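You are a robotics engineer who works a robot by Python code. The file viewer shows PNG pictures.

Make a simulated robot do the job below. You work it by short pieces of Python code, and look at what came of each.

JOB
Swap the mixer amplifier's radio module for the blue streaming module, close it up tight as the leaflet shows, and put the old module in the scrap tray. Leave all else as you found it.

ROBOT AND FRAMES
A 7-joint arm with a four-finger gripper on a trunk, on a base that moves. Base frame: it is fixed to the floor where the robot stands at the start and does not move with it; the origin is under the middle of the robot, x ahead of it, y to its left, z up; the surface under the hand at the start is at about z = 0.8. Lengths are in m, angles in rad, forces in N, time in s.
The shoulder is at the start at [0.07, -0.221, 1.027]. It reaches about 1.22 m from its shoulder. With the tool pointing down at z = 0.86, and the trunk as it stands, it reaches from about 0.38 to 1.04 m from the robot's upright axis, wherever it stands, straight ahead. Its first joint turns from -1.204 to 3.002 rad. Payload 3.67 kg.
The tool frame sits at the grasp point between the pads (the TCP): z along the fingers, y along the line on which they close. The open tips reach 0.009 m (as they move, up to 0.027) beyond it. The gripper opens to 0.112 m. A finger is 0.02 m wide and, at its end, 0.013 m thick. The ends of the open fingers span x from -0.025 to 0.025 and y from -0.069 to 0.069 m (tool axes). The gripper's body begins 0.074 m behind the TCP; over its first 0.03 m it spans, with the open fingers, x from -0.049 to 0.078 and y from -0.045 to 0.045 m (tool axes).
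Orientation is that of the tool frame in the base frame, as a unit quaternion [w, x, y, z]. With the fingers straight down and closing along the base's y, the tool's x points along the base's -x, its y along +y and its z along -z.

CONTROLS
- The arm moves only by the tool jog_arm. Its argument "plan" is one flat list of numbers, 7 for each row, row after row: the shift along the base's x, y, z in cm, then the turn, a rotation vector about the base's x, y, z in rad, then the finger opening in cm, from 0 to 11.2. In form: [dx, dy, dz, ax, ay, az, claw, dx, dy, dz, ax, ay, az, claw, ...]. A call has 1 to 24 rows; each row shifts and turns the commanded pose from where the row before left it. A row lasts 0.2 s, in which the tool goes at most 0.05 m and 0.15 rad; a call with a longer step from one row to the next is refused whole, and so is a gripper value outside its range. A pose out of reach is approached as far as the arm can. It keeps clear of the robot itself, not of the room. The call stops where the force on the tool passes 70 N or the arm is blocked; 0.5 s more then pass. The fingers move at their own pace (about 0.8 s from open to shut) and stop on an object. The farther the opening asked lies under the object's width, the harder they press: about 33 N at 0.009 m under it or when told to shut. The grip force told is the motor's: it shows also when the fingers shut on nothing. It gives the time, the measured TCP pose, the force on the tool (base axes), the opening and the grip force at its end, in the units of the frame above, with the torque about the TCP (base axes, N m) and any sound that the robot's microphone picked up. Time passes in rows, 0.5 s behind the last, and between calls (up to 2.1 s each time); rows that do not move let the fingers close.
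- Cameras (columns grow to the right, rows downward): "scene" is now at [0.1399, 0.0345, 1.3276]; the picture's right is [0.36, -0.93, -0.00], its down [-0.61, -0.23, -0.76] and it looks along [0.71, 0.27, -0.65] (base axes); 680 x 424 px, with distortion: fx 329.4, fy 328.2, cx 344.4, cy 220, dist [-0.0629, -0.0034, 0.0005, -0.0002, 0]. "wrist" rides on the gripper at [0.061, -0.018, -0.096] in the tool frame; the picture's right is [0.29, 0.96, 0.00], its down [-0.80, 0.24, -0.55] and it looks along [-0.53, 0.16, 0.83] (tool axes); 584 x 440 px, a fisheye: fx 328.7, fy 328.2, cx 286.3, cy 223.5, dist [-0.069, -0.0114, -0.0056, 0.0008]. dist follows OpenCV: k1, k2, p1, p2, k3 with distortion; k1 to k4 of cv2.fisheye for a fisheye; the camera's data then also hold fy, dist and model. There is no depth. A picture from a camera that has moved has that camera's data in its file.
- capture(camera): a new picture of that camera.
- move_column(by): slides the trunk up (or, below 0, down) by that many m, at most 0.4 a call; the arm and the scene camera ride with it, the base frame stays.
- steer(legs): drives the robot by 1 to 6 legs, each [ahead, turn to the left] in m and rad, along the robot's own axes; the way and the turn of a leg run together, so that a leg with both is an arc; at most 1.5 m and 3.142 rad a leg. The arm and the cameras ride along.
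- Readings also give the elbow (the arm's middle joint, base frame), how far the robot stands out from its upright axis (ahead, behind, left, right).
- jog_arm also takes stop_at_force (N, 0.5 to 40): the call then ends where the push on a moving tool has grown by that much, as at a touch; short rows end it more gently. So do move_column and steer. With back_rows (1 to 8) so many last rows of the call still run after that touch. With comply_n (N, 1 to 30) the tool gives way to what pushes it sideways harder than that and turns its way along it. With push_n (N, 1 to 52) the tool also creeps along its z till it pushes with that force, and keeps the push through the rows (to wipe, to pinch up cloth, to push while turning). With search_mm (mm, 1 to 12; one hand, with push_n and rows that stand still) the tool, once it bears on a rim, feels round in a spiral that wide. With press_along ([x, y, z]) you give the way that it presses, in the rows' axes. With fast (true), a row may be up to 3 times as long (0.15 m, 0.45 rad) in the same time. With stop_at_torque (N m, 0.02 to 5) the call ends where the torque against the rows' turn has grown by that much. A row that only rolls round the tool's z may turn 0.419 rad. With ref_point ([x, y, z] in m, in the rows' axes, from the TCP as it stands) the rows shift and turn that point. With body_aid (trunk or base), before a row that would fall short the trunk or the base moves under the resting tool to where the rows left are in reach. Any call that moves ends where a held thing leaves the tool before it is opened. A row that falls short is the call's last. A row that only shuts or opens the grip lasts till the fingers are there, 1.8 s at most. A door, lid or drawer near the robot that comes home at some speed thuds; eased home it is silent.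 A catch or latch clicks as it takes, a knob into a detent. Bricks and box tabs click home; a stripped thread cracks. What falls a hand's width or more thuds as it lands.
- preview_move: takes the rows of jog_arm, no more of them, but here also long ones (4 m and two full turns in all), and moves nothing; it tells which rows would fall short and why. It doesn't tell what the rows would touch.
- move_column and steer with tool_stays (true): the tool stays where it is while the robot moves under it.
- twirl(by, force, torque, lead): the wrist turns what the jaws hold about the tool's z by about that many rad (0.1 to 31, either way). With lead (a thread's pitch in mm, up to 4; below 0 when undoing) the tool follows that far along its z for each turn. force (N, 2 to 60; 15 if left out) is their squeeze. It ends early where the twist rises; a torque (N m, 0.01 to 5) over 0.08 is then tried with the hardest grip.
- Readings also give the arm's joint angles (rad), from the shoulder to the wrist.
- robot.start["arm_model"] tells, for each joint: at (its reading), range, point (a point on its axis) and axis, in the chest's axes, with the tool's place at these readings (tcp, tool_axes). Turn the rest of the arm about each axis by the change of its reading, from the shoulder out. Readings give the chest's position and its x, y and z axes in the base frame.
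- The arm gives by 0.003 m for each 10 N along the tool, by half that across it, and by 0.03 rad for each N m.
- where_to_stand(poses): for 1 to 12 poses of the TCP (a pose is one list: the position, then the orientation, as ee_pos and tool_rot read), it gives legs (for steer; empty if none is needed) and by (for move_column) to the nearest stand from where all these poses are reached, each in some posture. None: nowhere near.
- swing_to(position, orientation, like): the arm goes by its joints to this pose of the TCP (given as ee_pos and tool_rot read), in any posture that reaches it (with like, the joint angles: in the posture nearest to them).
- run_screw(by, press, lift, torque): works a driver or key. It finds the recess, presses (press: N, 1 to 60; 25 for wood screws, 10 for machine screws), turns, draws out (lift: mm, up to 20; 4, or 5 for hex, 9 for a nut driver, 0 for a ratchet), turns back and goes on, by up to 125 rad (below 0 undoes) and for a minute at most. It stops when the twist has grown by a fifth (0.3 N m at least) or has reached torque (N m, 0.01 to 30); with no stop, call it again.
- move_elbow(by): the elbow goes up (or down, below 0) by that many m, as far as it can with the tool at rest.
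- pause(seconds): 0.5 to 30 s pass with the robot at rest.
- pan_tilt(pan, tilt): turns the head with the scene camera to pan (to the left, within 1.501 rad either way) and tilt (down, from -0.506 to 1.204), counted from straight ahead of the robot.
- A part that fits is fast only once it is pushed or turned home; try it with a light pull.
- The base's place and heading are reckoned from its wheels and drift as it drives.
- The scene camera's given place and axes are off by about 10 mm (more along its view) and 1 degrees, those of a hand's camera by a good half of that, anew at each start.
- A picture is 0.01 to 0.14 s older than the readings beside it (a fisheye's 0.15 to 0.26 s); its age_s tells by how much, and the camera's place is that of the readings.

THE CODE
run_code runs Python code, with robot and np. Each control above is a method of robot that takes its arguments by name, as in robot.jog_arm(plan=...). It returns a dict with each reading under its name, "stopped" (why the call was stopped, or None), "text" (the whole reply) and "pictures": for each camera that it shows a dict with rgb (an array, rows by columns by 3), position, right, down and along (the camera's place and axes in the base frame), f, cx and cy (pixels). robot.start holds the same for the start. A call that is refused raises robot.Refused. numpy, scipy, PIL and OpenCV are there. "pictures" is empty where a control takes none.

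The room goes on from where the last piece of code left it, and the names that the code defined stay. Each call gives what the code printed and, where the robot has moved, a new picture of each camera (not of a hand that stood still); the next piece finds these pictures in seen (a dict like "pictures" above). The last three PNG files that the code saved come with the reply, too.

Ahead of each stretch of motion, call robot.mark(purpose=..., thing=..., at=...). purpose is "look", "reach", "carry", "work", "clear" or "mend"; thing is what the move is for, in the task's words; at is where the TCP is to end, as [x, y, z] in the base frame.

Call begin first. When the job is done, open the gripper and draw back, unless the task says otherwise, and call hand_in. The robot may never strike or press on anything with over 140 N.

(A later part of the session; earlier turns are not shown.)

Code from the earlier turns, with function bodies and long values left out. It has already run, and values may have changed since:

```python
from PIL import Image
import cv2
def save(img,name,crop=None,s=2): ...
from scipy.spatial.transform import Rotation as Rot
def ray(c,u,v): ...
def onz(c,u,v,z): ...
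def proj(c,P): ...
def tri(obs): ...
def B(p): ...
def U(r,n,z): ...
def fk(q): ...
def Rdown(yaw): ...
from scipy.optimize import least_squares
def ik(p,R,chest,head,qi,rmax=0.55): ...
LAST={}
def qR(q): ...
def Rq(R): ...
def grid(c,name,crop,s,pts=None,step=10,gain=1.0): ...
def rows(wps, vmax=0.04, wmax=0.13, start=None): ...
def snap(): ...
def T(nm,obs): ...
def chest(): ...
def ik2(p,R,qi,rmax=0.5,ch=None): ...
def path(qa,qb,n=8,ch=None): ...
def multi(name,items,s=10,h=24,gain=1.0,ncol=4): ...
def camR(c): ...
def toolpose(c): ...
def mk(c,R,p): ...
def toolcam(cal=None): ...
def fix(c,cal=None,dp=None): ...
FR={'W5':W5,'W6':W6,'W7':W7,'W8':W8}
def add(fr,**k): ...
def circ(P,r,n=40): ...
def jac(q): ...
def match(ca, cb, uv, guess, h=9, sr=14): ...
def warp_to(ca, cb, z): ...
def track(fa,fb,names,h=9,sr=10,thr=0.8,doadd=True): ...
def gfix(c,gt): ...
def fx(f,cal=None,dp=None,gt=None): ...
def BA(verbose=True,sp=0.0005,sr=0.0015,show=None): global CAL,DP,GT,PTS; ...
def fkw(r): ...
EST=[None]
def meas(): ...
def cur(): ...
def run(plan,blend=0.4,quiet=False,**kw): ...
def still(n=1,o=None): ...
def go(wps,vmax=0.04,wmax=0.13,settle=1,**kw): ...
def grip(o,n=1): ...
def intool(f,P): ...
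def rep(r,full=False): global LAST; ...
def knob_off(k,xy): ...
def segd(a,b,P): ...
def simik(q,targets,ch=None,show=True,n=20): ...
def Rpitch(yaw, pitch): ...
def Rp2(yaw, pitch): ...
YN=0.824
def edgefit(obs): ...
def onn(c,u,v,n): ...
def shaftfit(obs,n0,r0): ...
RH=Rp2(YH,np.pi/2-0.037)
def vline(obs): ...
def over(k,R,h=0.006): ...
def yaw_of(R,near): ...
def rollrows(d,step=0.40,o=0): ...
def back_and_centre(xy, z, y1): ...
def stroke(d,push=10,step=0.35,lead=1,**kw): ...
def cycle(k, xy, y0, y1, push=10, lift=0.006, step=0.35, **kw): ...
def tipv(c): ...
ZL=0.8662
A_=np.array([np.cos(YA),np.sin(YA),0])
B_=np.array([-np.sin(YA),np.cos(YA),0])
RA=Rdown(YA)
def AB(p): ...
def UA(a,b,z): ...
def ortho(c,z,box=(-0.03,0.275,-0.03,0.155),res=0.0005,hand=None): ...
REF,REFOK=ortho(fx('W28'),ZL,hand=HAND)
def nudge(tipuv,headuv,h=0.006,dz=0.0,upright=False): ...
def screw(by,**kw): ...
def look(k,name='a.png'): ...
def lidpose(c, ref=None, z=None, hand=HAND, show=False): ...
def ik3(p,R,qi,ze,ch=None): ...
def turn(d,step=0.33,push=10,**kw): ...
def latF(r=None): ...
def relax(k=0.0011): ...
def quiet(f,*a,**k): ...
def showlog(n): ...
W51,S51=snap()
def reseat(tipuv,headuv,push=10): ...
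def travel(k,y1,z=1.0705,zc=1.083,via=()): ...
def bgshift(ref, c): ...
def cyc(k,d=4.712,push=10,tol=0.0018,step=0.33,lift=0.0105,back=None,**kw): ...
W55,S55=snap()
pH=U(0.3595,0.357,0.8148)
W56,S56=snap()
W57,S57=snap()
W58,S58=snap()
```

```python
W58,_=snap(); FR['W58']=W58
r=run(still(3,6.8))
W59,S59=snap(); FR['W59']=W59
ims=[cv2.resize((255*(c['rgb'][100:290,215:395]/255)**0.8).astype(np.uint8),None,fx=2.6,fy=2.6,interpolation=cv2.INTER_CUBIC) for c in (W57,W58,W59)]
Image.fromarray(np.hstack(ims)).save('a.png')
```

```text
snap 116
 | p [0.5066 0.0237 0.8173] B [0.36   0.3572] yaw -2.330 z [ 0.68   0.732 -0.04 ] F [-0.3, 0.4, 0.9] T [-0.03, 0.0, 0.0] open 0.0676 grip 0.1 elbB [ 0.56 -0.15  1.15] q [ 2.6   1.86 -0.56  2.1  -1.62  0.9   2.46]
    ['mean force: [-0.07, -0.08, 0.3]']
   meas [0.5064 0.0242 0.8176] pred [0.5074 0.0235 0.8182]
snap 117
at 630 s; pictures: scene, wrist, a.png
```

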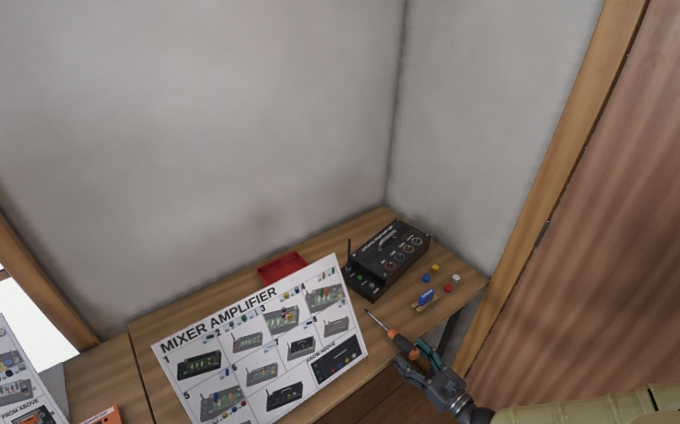

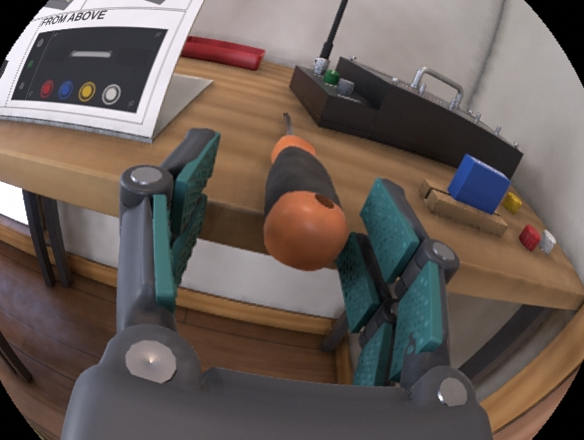

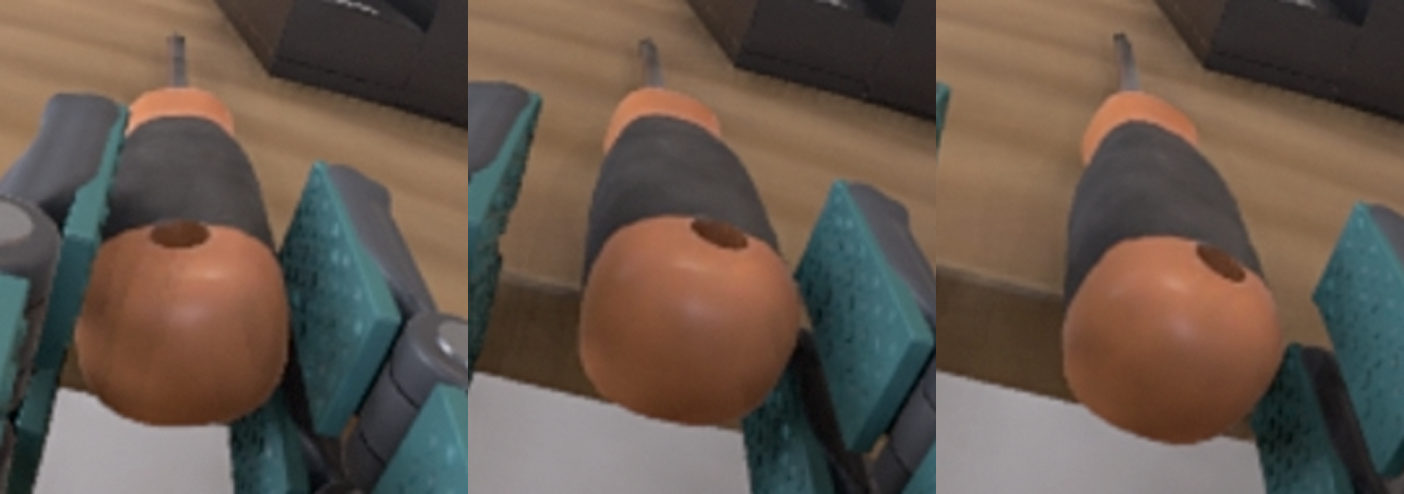

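```python
Wa,_=snap()
rep(robot.pause(seconds=2))
Wb,_=snap()
print(match(W59,Wa,(324,201),(324,201),h=12,sr=8),match(Wa,Wb,(324,201),(324,201),h=12,sr=8),match(Wa,Wb,(450,200),(450,200),h=12,sr=8))
FR['W60']=Wb; W60=Wb
grid(Wb,'a.png',(240,100,380,290),6,gain=1.2)
```

```text
snap 118
 | p [0.5067 0.0236 0.8173] B [0.3601 0.3572] yaw -2.363 z [ 0.679  0.733 -0.039] F [-0.6, -0.1, 0.0] T [-0.01, 0.02, 0.01] open 0.0676 grip 0.0 elbB [ 0.56 -0.15  1.15] q [ 2.6   1.86 -0.56  2.1  -1.62  0.9   2.46]
    ['mean force: [-0.01, -0.17, -0.01]']
snap 119
((324.0, 201.0), 0.9994813799858093) ((324.0, 201.0), 0.9978072047233582) ((450.0, 200.0), 0.9967250823974609)
at 632 s; pictures: scene, wrist, a.png
```

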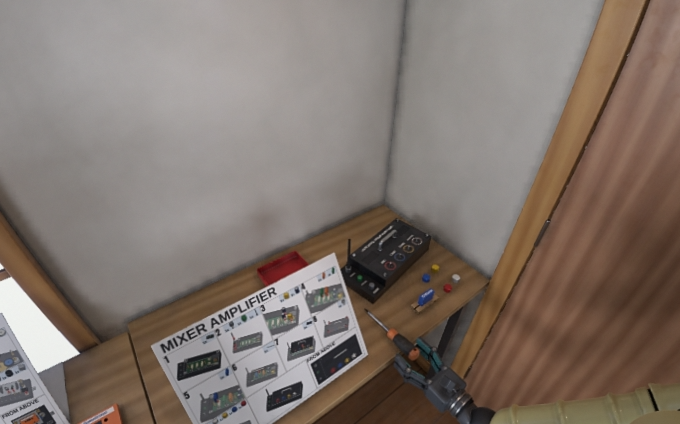

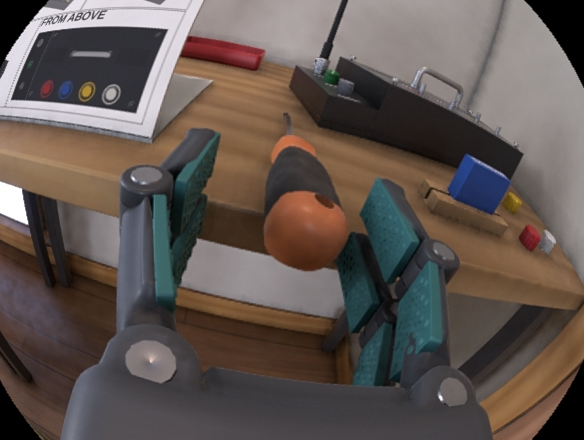

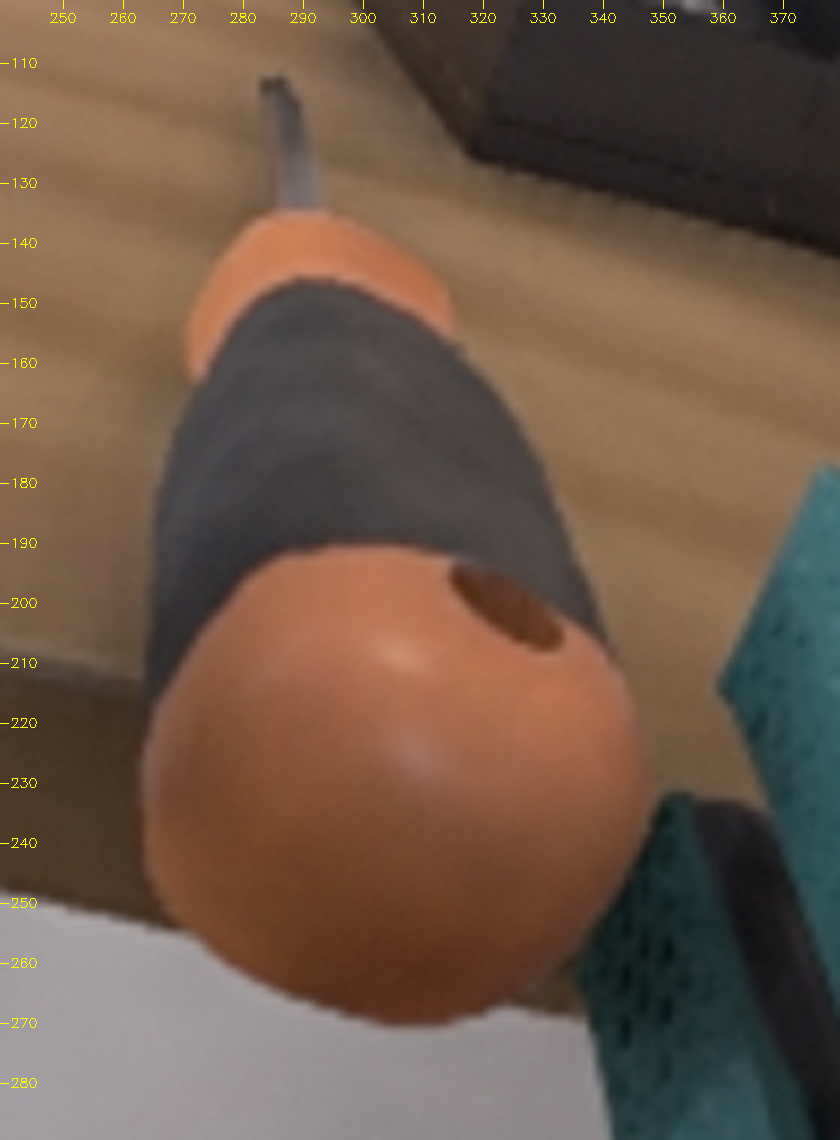

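```python
def linefit(obs,b0,z0):
    def f(x):
        o=[]
        for c,u,v in obs:
            d=ray(c,u,v); w=UA(0.12,x[0],x[1])-c['position']; nrm=np.cross(d,A_); o.append(w@nrm/np.linalg.norm(nrm)*1000)
        return o
    s=least_squares(f,[b0,z0]); print('b,z',s.x,np.round(s.fun,1)); return s.x
obs=[(fix(W55),425,89.7),(fix(W55),442,97.5),(fx('W7'),286.5,165),(fx('W7'),279,188),(fx('W17'),452,178),(fx('W18'),481,95),(fix(W51),150,69),(fx('W28'),428,132)]
multi('a.png',[(dict(rgb=c['rgb']),u,v) for c,u,v in obs],s=6,h=50,gain=1.3)
HB,HZ=linefit(obs,0.081,0.892)
print(AB(onz(fx('W18'),467,21,ZL)),AB(onz(fx('W18'),421,151,ZL)),AB(onz(fix(W51),134,37,ZL)),AB(onz(fix(W51),192,86,ZL)))
seq=[(U(.362,.315,.822),RH,6.8,0.025),(U(.38,.32,.90),Rp2(YN,1.3),5.0),(U(.44,.42,1.0),Rp2(YN+0.3,0.65),3.6),(U(.52,.59,1.0),Rp2(YN+1.0,0.1),3.6),(UA(0.1225,HB,0.95),RA,3.6)]
q=simik(LAST['joint angles'],seq)
plan=rows(seq,vmax=0.045,wmax=0.14)
print(len(plan),robot.preview_move(plan=[float(x) for r_ in plan[:24] for x in r_])['text'])
```

```text
b,z [0.0799 0.8989] [-2.1 -1.4  0.3  0.1  3.7  1.4 -1.7 -2.8]
[0.0796 0.0795 0.8662] [0.1646 0.0817 0.8662] [0.0803 0.0811 0.8662] [0.1645 0.0806 0.8662]
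[ 2.51  1.79 -0.57  2.12 -1.65  1.02  2.49] elb [ 0.58 -0.15  1.19] maxr 0.58 fore 0.316 hand 0.101 lim 0.37 j6 0.91
[ 2.46  1.37 -0.6   2.34 -1.27  1.1   2.46] elb [ 0.62 -0.02  1.36] maxr 0.62 fore 0.359 hand 0.133 lim 0.17 j6 1.02
[ 2.71  0.79 -0.49  2.28 -1.25  0.27  3.02] elb [0.51 0.11 1.62] maxr 0.62 fore 0.377 hand 0.166 lim -0.01 j6 0.27
[ 2.27  0.96  0.36  1.7  -1.11 -0.9   2.25] elb [0.57 0.18 1.48] maxr 0.61 fore 0.304 hand 0.170 lim -0.15 j6 0.03
[ 1.97  0.84  0.57  1.37 -1.1  -0.98  1.41] elb [0.54 0.27 1.43] maxr 0.57 fore 0.305 hand 0.243 lim 0.71 j6 0.90
23 every row is in reach
at 632 s; pictures: scene, wrist, a.png
```

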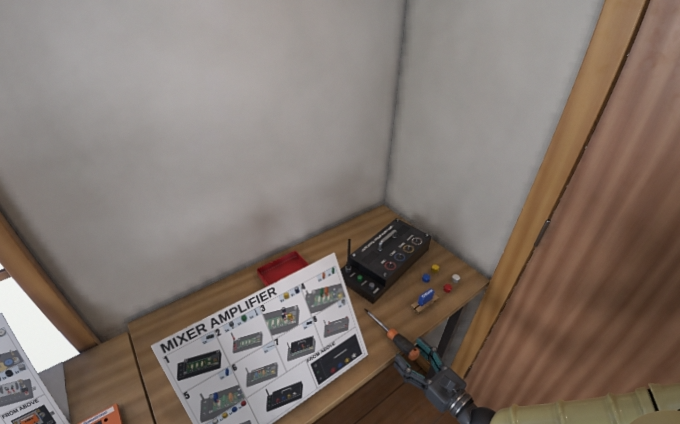

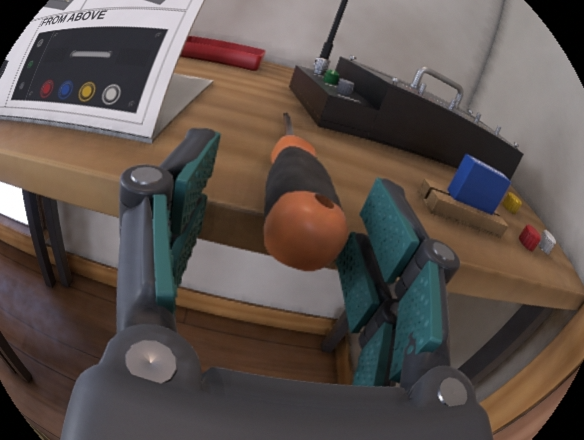

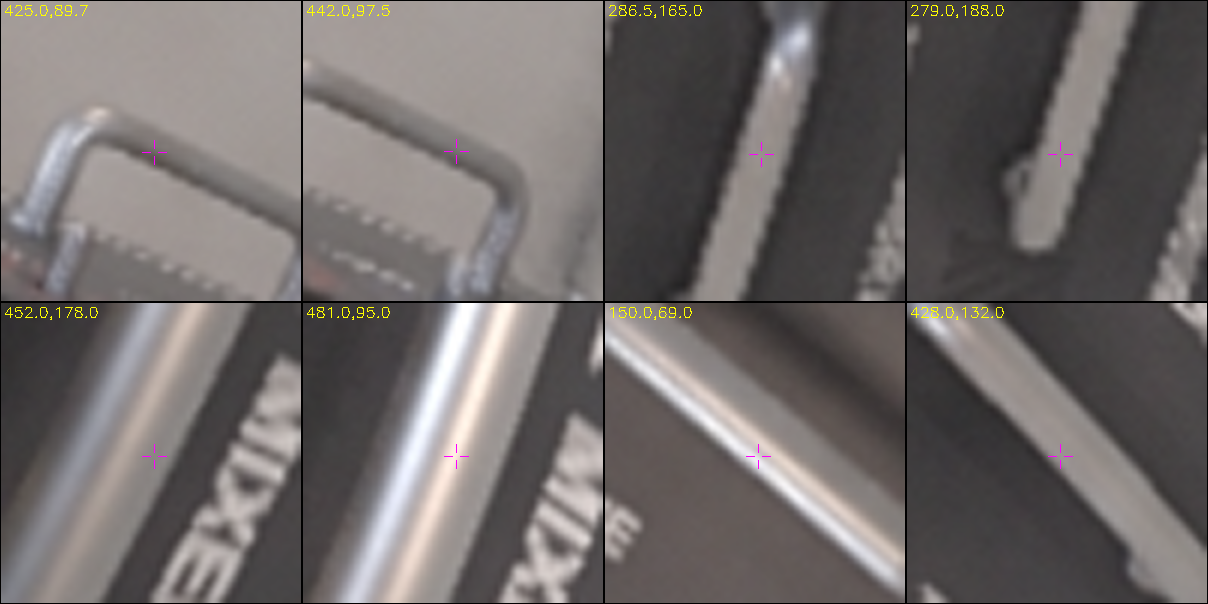

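```python
HB=0.081; HZ=0.897
seq[-1]=(UA(0.1223,HB,0.955),RA,3.6)
plan=rows(seq,vmax=0.045,wmax=0.14)
robot.mark(purpose="reach", thing="lid", at=list(UA(0.1223,HB,0.909)))
r=run(plan+still(1,3.6)); EST[0]=None
```

```text
| p [0.878  0.128  0.9543] B [0.5656 0.6836] yaw -0.545 z [ 0.001  0.002 -1.   ] F [0.5, 0.5, -0.1] T [0.01, -0.04, -0.04] open 0.0355 grip 0.0 elbB [0.53 0.29 1.45] q [ 2.02  0.78  0.44  1.37 -0.99 -0.92  1.36]
   meas [0.8776 0.1276 0.9541] pred [0.877  0.1269 0.955 ]
at 637 s; pictures: scene, wrist
```

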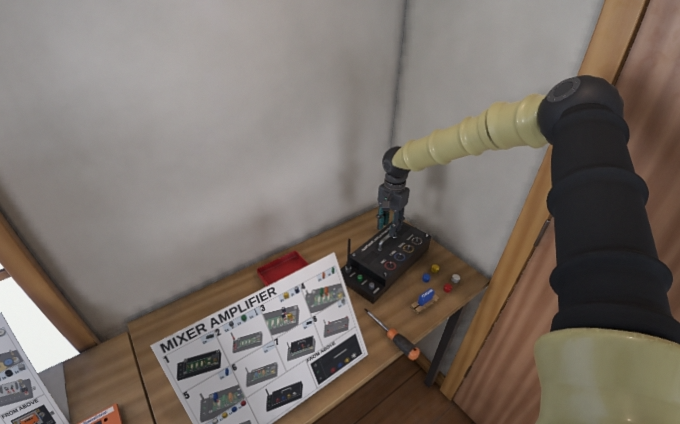

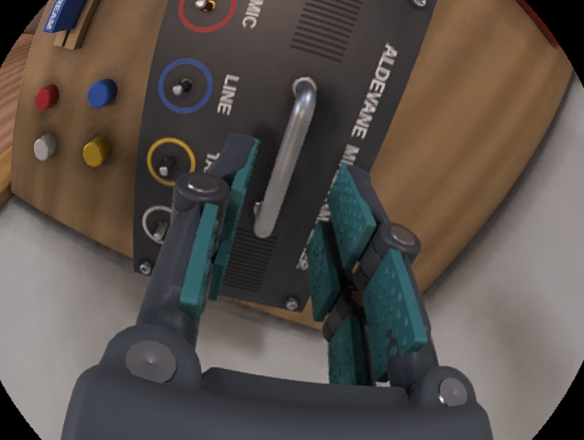

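```python
import inspect
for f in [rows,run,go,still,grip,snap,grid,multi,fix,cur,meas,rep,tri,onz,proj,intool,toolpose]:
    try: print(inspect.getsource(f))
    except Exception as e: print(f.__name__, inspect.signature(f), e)
w,s=snap()
from PIL import Image
Image.fromarray(w['rgb']).resize((1168,880),Image.LANCZOS).save('w.png')
Image.fromarray(s['rgb']).resize((1360,848),Image.LANCZOS).save('s.png')
print(list(FR.keys()))
```

```text
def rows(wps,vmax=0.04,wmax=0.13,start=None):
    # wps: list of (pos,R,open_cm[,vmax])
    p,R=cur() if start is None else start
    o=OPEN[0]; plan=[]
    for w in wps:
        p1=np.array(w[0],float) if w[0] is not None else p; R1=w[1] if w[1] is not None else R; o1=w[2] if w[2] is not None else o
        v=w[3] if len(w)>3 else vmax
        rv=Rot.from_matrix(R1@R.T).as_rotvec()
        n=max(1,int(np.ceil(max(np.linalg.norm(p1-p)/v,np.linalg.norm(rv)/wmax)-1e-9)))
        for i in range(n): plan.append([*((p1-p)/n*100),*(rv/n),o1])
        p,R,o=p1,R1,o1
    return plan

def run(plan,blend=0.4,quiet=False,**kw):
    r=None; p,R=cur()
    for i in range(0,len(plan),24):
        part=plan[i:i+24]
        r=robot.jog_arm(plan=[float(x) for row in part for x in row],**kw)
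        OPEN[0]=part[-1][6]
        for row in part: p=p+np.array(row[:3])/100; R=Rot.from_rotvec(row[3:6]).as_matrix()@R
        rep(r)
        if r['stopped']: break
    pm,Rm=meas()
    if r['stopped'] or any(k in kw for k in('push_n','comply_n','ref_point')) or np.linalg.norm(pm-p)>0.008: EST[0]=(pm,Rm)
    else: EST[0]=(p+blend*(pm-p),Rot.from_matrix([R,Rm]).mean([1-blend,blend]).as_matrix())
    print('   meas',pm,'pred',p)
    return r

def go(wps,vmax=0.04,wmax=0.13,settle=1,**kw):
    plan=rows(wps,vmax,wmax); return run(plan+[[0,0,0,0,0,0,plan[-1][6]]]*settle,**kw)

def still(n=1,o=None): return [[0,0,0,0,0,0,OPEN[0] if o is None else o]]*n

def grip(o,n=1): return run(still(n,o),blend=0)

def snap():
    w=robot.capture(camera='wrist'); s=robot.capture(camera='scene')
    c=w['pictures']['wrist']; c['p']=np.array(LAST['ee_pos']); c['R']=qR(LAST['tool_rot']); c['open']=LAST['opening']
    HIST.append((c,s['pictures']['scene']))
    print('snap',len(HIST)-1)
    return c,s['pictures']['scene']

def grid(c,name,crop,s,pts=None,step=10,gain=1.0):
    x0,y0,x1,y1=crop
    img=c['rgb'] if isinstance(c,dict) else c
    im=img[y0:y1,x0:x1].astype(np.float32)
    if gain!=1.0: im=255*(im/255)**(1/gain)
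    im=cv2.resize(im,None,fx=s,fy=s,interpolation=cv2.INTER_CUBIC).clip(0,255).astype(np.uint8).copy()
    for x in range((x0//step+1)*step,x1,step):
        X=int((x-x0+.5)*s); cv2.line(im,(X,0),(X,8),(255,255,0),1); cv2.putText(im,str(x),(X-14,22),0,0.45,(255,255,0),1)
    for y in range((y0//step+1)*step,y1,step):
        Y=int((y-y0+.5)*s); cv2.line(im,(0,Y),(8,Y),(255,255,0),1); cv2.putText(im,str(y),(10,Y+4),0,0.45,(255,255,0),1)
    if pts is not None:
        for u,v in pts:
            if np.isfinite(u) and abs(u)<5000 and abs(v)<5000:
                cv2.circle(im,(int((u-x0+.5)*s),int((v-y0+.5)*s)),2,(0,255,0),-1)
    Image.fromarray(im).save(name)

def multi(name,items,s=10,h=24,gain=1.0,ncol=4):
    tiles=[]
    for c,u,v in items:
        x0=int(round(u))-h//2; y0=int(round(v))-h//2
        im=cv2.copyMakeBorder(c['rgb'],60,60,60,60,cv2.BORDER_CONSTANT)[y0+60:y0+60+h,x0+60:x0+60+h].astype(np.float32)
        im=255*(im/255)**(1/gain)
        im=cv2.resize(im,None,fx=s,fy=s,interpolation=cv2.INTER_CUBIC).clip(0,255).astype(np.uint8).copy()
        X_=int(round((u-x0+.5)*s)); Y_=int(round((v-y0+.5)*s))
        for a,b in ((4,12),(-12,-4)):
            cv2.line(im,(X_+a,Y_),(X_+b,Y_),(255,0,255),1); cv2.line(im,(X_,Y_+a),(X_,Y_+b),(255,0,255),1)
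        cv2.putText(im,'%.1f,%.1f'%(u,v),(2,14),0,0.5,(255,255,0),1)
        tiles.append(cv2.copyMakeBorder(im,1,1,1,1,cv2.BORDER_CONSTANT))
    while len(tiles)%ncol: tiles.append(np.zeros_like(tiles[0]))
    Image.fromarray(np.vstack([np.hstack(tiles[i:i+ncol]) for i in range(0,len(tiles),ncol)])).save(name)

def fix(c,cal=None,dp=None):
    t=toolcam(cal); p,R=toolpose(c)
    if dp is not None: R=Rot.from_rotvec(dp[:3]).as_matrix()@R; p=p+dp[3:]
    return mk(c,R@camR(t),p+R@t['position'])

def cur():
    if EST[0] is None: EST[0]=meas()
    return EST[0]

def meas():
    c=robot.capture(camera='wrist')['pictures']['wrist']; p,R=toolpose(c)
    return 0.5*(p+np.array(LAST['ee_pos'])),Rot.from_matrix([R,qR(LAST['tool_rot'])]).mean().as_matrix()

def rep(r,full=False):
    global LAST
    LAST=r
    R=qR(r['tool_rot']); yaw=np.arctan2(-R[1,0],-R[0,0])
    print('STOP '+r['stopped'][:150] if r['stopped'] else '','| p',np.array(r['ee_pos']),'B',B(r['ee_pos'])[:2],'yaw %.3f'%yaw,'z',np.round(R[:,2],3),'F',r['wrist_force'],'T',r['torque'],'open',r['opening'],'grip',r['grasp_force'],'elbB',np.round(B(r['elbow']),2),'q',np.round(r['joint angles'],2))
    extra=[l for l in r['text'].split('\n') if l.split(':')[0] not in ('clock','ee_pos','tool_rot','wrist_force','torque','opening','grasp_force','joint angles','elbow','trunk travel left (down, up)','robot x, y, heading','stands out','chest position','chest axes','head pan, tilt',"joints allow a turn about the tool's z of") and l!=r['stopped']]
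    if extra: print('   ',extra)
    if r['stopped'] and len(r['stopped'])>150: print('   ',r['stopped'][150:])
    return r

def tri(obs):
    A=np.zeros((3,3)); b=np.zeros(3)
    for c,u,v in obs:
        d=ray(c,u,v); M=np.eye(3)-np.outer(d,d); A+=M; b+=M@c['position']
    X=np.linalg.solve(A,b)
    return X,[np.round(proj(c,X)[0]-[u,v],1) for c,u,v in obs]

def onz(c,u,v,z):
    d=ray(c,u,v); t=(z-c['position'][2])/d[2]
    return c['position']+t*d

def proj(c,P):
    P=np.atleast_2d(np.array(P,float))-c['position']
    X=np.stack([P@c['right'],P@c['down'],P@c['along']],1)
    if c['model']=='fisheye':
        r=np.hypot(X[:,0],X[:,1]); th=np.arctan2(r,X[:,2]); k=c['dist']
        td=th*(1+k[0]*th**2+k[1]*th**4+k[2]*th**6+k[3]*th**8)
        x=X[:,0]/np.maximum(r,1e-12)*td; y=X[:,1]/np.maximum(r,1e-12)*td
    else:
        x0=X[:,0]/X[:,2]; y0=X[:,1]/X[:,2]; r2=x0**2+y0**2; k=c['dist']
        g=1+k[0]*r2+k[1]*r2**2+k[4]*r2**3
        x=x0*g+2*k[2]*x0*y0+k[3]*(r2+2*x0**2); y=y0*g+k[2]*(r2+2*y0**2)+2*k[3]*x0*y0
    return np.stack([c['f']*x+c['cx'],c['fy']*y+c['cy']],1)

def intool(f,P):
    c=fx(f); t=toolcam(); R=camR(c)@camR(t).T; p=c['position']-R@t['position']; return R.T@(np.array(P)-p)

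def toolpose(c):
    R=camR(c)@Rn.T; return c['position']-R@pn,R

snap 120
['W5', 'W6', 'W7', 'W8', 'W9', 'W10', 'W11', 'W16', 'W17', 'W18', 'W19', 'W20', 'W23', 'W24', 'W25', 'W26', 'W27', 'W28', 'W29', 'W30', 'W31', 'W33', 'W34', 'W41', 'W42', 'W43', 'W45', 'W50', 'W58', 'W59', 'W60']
at 637 s; pictures: w.png, s.png
```

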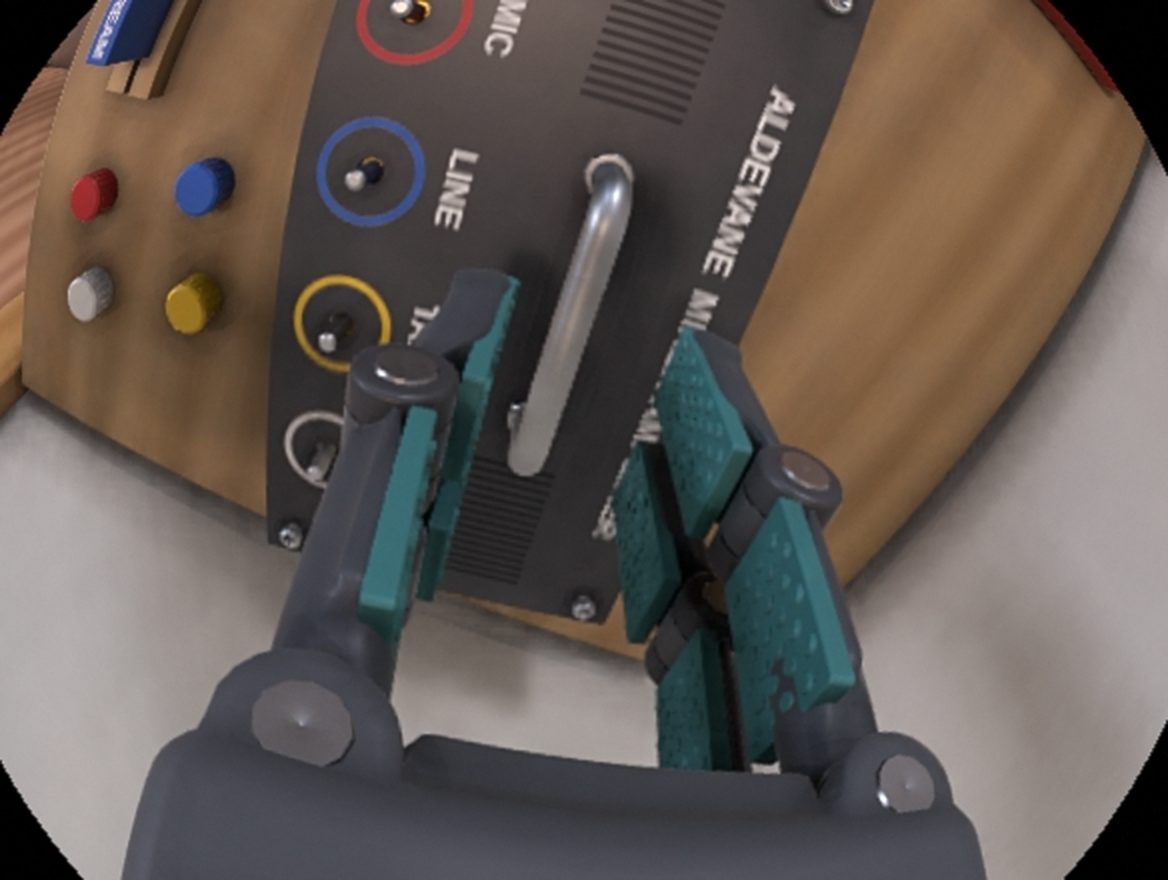

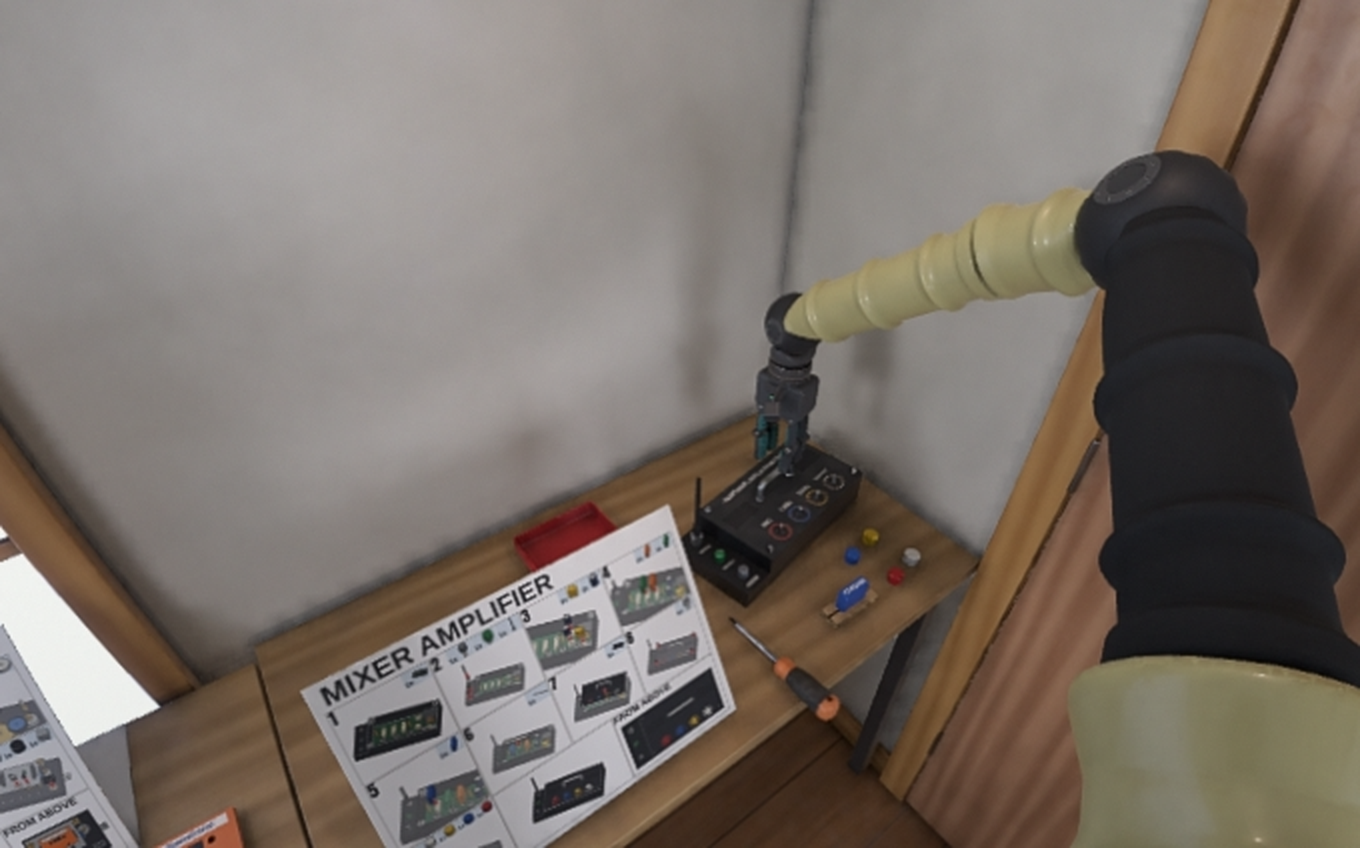

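```python
P=UA(0.1223,0.081,0.909)
robot.mark(purpose='reach',thing='lid',at=[float(x) for x in P])
go([(P,RA,3.0,0.025)],settle=1)
grip(0.0)
w,s=snap(); FR['W61']=w
grid(w,'w.png',(0,0,584,440),2,step=50)
print(AB(cur()[0]))
```

```text
| p [0.8766 0.1268 0.9083] B [0.5654 0.6818] yaw -0.555 z [-0.001  0.002 -1.   ] F [0.5, 0.4, 0.2] T [0.0, 0.0, -0.01] open 0.0302 grip 0.0 elbB [0.52 0.3  1.42] q [ 1.95  0.76  0.45  1.35 -0.98 -0.87  1.36]
   meas [0.8772 0.1274 0.9086] pred [0.877  0.1269 0.909 ]
 | p [0.8765 0.1266 0.9091] B [0.5655 0.6816] yaw -0.551 z [-0.002 -0.006 -1.   ] F [-2.1, -1.1, 1.0] T [-0.04, 0.0, 0.08] open 0.0097 grip 32.8 elbB [0.52 0.3  1.43] q [ 1.95  0.76  0.45  1.34 -0.98 -0.87  1.36]
    ['mean force: [-1.24, -0.55, 1.18]']
   meas [0.8763 0.1264 0.9081] pred [0.8771 0.1271 0.9088]
snap 121
[0.1223 0.0812 0.9088]
at 639 s; pictures: scene, wrist, w.png
```

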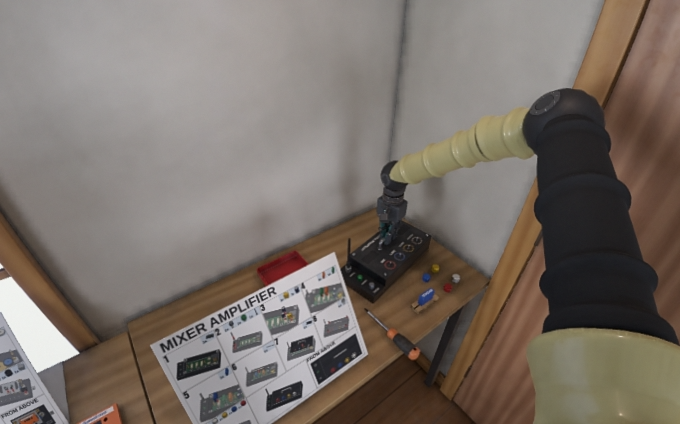

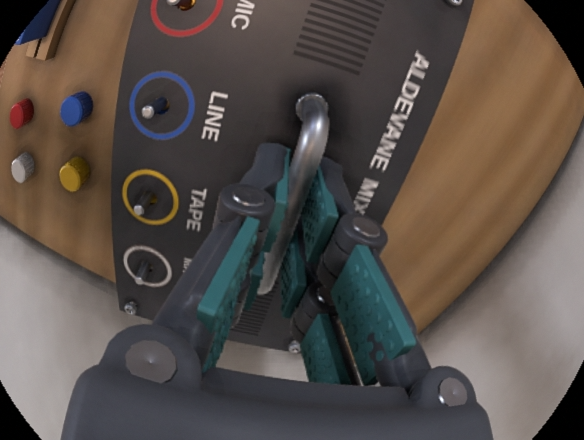

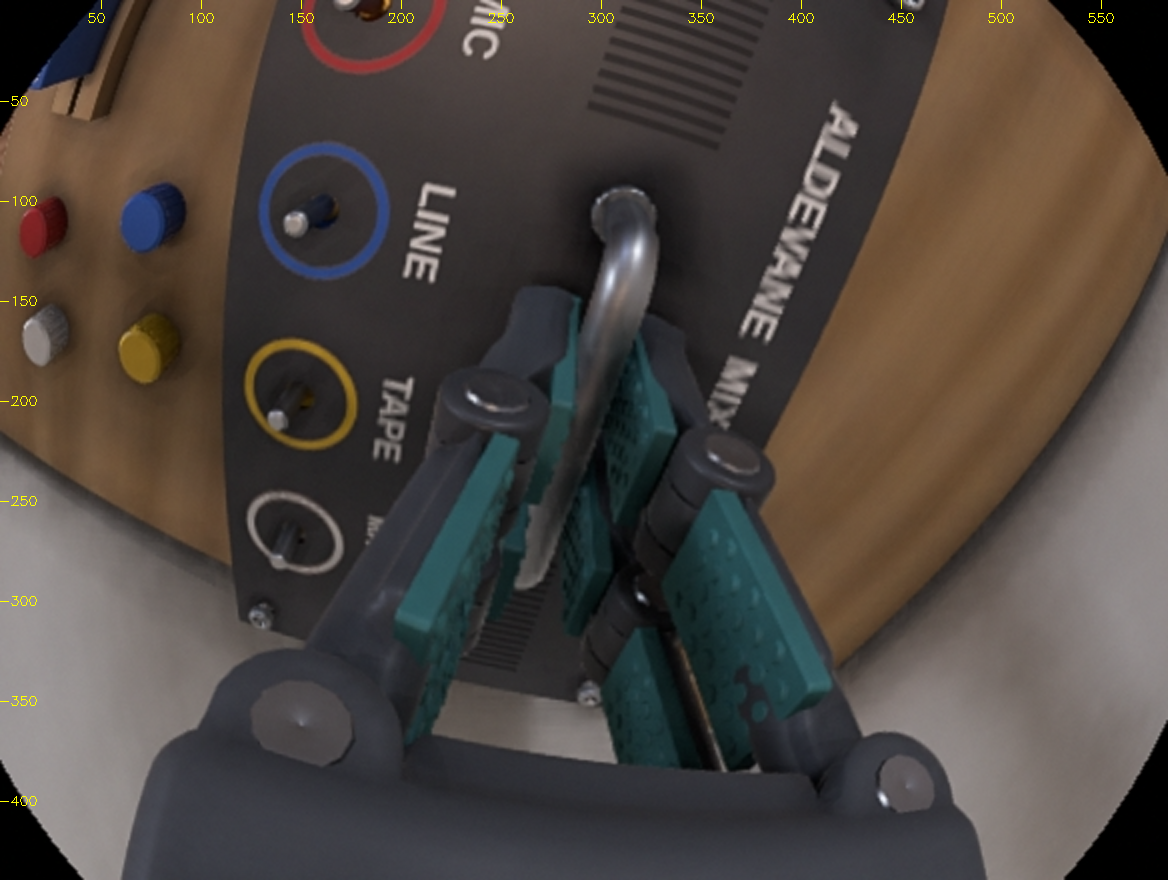

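```python
LID={'seat':cur()[0].copy(),'R':RA.copy(),'img':w,'meas':meas()}
P=LID['seat']+[0,0,0.04]
robot.mark(purpose='carry',thing='lid',at=[float(x) for x in P])
r=go([(LID['seat']+[0,0,0.008],RA,0.0,0.004),(P,RA,0.0,0.008)],settle=2,stop_at_force=18)
w,s=snap(); FR['W62']=w
grid(w,'w.png',(0,0,584,440),2,step=50)
grid(s,'s.png',(320,180,480,320),7,step=20)
```

```text
| p [0.8763 0.127  0.9492] B [0.565  0.6817] yaw -0.555 z [-0.001 -0.002 -1.   ] F [-0.1, 0.2, -3.8] T [0.03, -0.01, 0.02] open 0.0097 grip 32.1 elbB [0.53 0.29 1.45] q [ 2.01  0.78  0.45  1.37 -0.99 -0.91  1.37]
    ['mean force: [-0.25, -0.14, -3.28]']
   meas [0.8769 0.1267 0.9489] pred [0.8771 0.1271 0.9488]
snap 122
at 642 s; pictures: scene, wrist, w.png, s.png
```

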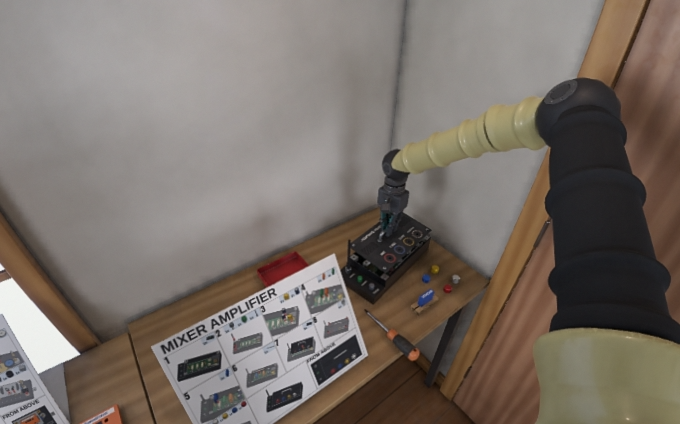

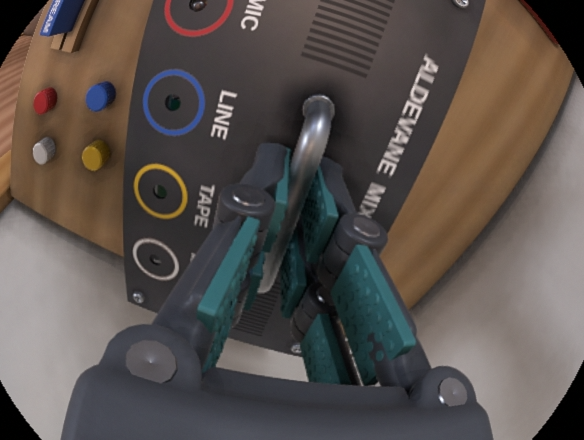

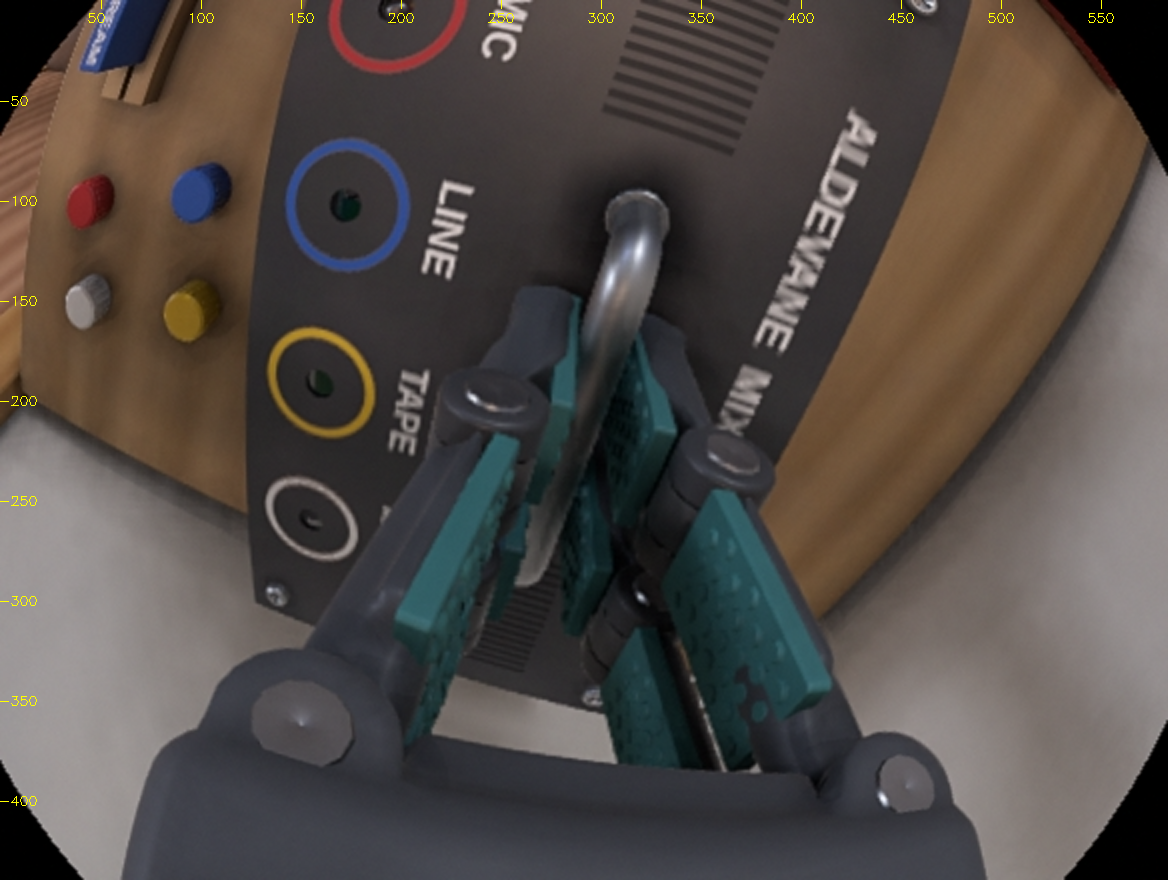

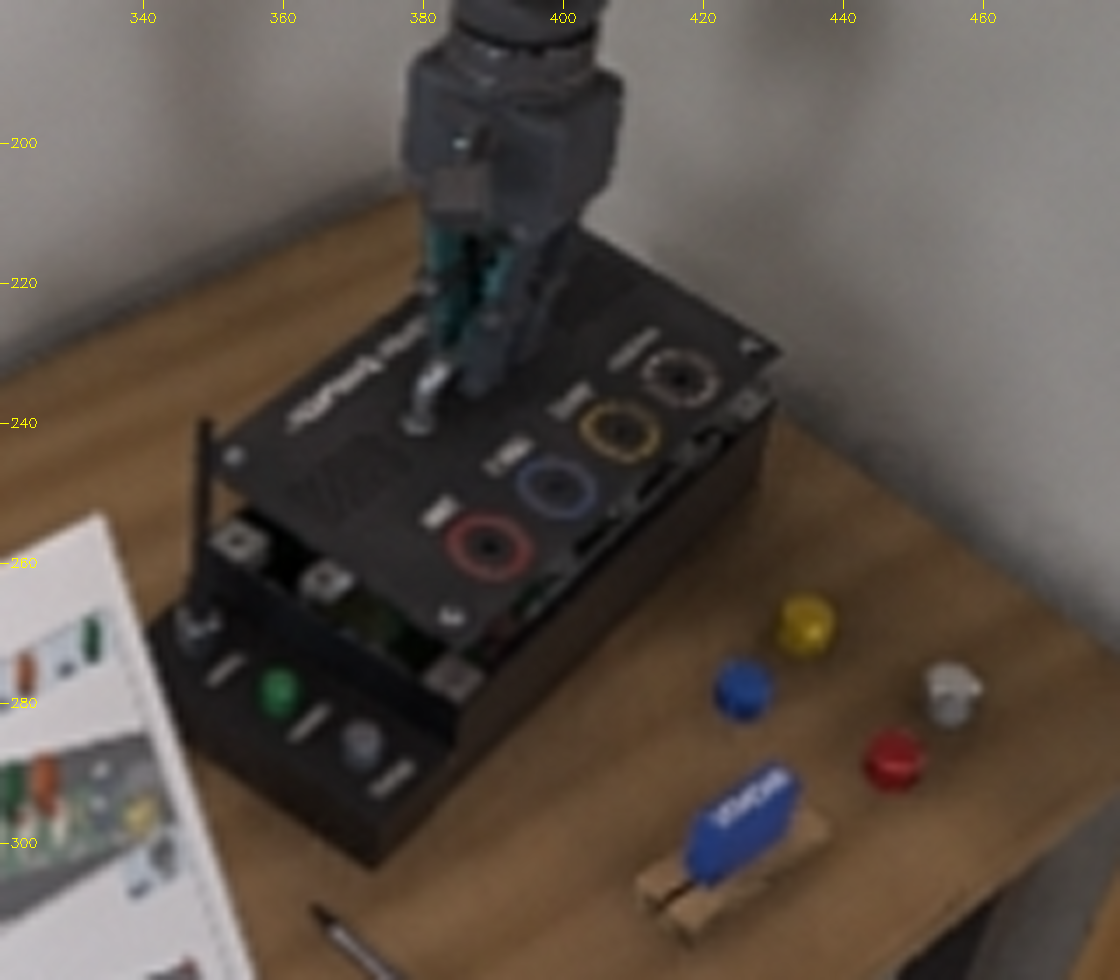

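```python
from scipy.optimize import least_squares
def handmask(c):
    m=np.zeros((440,584),np.uint8)
    cv2.fillPoly(m,[np.array([(60,440),(75,365),(105,325),(150,320),(210,200),(225,180),(245,160),(250,138),(288,140),(298,90),(335,88),(338,150),(350,165),(365,210),(395,235),(425,340),(485,380),(500,440)])],1)
    return m
HL=handmask(None)
def lidfit(c,x0=None,show=False):
    # lid pose as a rigid move (rotvec about handle point, shift; amp axes) from its seat; c calibrated camera
    Hc=UA(0.1223,0.081,0.897); M=np.stack([A_,B_,[0,0,1]],1)
    def camx(x):
        R=Rot.from_rotvec(M@x[:3]).as_matrix(); t=M@x[3:]
        return mk(c,R.T@camR(c),R.T@(c['position']-Hc-t)+Hc)
    x=np.zeros(6) if x0 is None else np.array(x0,float)
    gr=cv2.cvtColor(REF,cv2.COLOR_RGB2GRAY).astype(np.float32)
    for it in range(3):
        cx=camx(x); im,ok=ortho(cx,ZL,hand=HL); g=cv2.cvtColor(im,cv2.COLOR_RGB2GRAY).astype(np.float32)
        P=[];uv=[]
        for a,b,ha,hb in ((.0963,.038,.013,.006),(.148,.038,.013,.006),(.0963,.0124+.0155,.014,.004),(.0963,.0124-.0155,.014,.004),(.148,.0124+.0155,.014,.004),(.148,.0124-.0155,.014,.004),(.06,.12,.014,.008),(.085,.12,.014,.008),(.11,.12,.012,.008),(.06,.07,.008,.008),(.06,.092,.008,.008),(.06,.0124,.004,.012),(.2,-.003,.012,.004)):
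            X=int(round((a+0.03)/0.0005)); Y=int(round((0.155-b)/0.0005)); w_=int(ha/0.0005); h=int(hb/0.0005); s=12
            if not ok[Y-h:Y+h+1,X-w_:X+w_+1].all(): continue
            t=gr[Y-h:Y+h+1,X-w_:X+w_+1]; m=cv2.matchTemplate(g[Y-h-s:Y+h+s+1,X-w_-s:X+w_+s+1],t,cv2.TM_CCOEFF_NORMED); m=cv2.resize(m,None,fx=5,fy=5,interpolation=cv2.INTER_CUBIC)
            _,mx,_,l=cv2.minMaxLoc(m); dx=(l[0]-2)/5-s; dy=(l[1]-2)/5-s
            if show and it==2: print(a,b,round(dx*.5,1),round(-dy*.5,1),round(mx,2))
            if mx>0.6: P.append(UA(a,b,ZL)); uv.append(proj(cx,UA(a+dx*0.0005,b-dy*0.0005,ZL))[0])
        r=least_squares(lambda y:((proj(camx(y),P)-uv)/0.4).ravel(),x,x_scale=0.001,loss='soft_l1'); x=r.x
    print('lidfit',len(P),np.round(x[:3],4),np.round(x[3:]*1000,1),'rms %.2f'%(np.sqrt(np.mean(r.fun**2))*.4))
    return x,ortho(camx(x),ZL,hand=HL)[0]
x1,i1=lidfit(fix(FR['W61']),show=True)
x2,i2=lidfit(fix(FR['W62']),[0.1,0,0,0,0,0.04],show=True)
Image.fromarray(np.vstack([REF,i1,i2])).save('o.png')
```

```text
0.0963 0.038 0.1 0.1 0.86
0.0963 0.0279 -0.1 -0.1 0.9
0.0963 -0.0031000000000000003 -6.2 2.8 0.4
0.148 0.0279 0.0 0.1 0.93
0.148 -0.0031000000000000003 0.1 -0.1 0.95
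0.06 0.12 0.2 0.2 0.88
0.085 0.12 -0.2 -0.0 0.89
0.06 0.07 -0.1 -0.0 0.86
0.06 0.0124 0.1 0.2 0.91
0.2 -0.003 -0.1 0.1 0.95
lidfit 9 [ 0.005  -0.0001 -0.001 ] [ 1.6 -0.6 -2.3] rms 0.22
0.0963 0.038 0.1 0.1 0.87
0.0963 0.0279 0.1 -0.1 0.93
0.0963 -0.0031000000000000003 -5.6 3.1 0.53
0.148 0.0279 -0.1 -0.1 0.95
0.148 -0.0031000000000000003 0.2 -0.2 0.96
0.06 0.12 0.2 0.1 0.88
0.085 0.12 -0.2 -0.1 0.89
0.06 0.07 -0.1 -0.1 0.83
0.06 0.0124 0.1 0.2 0.92
0.2 -0.003 0.2 -0.2 0.96
lidfit 9 [ 0.1076  0.006  -0.0081] [ 2.6  0.4 38.5] rms 0.23
at 642 s; pictures: o.png
```

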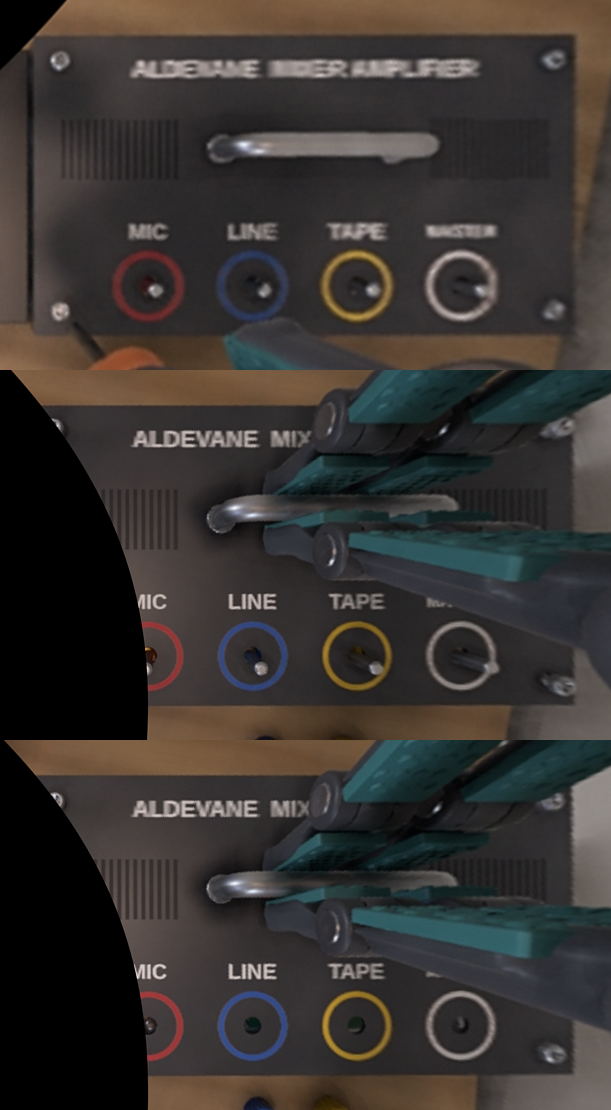

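```python
def rect(c0,yaw,x0,x1,y0,y1,z,n=12):
    ex=np.array([np.cos(yaw),np.sin(yaw),0]); ey=np.array([-np.sin(yaw),np.cos(yaw),0]); c0=np.array(c0,float).copy(); c0[2]=z
    C=[(x0,y0),(x1,y0),(x1,y1),(x0,y1)]; out=[]
    for i in range(4):
        for t in np.linspace(0,1,n,endpoint=False):
            x,y=np.array(C[i])*(1-t)+np.array(C[(i+1)%4])*t; out.append(c0+x*ex+y*ey)
    return np.array(out)
YL=-0.735
PL=U(-0.005,0.795,0.845)
O=rect(PL,YL,-0.135,0.135,-0.093,0.056,0.799)
tiles=[]
for f in FR:
    c=fix(FR[f]); uv=proj(c,O); ok=((uv[:,0]>0)&(uv[:,0]<584)&(uv[:,1]>0)&(uv[:,1]<440)).mean()
    print(f,round(ok,2),B(c['position']).round(2),end=' | ')
print()
grid(s,'s.png',(100,200,460,424),3,pts=proj(s,O),step=20)
```

```text
W5 1.0 [-0.1   0.43  1.31] | W6 1.0 [0.01 0.64 1.25] | W7 0.02 [0.39 0.61 1.28] | W8 0.15 [0.42 0.57 1.1 ] | W9 0.12 [0.43 0.57 1.03] | W10 0.12 [0.44 0.57 1.02] | W11 0.12 [0.44 0.57 1.  ] | W16 0.08 [0.49 0.58 1.03] | W17 0.0 [0.54 0.59 1.02] | W18 0.0 [0.59 0.6  1.03] | W19 1.0 [0.11 0.83 1.2 ] | W20 0.81 [0.09 0.81 1.02] | W23 0.0 [0.34 0.49 0.99] | W24 0.0 [0.34 0.48 0.93] | W25 1.0 [0.34 0.2  0.88] | W26 1.0 [0.34 0.27 0.88] | W27 1.0 [0.34 0.27 0.89] | W28 0.0 [0.41 0.63 1.18] | W29 0.0 [0.41 0.63 1.16] | W30 0.48 [0.48 0.65 1.16] | W31 0.0 [0.39 0.58 1.16] | W33 0.54 [0.49 0.64 1.16] | W34 0.56 [0.49 0.65 1.17] | W41 0.48 [0.48 0.66 1.16] | W42 0.0 [0.37 0.74 1.16] | W43 1.0 [0.49 0.75 1.16] | W45 0.0 [0.38 0.74 1.17] | W50 0.0 [0.62 0.79 1.17] | W58 1.0 [0.34 0.26 0.89] | W59 1.0 [0.34 0.26 0.89] | W60 1.0 [0.34 0.26 0.89] | W61 0.0 [0.5  0.65 1.01] | W62 0.0 [0.5  0.65 1.05] | 
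at 642 s; pictures: s.png
```

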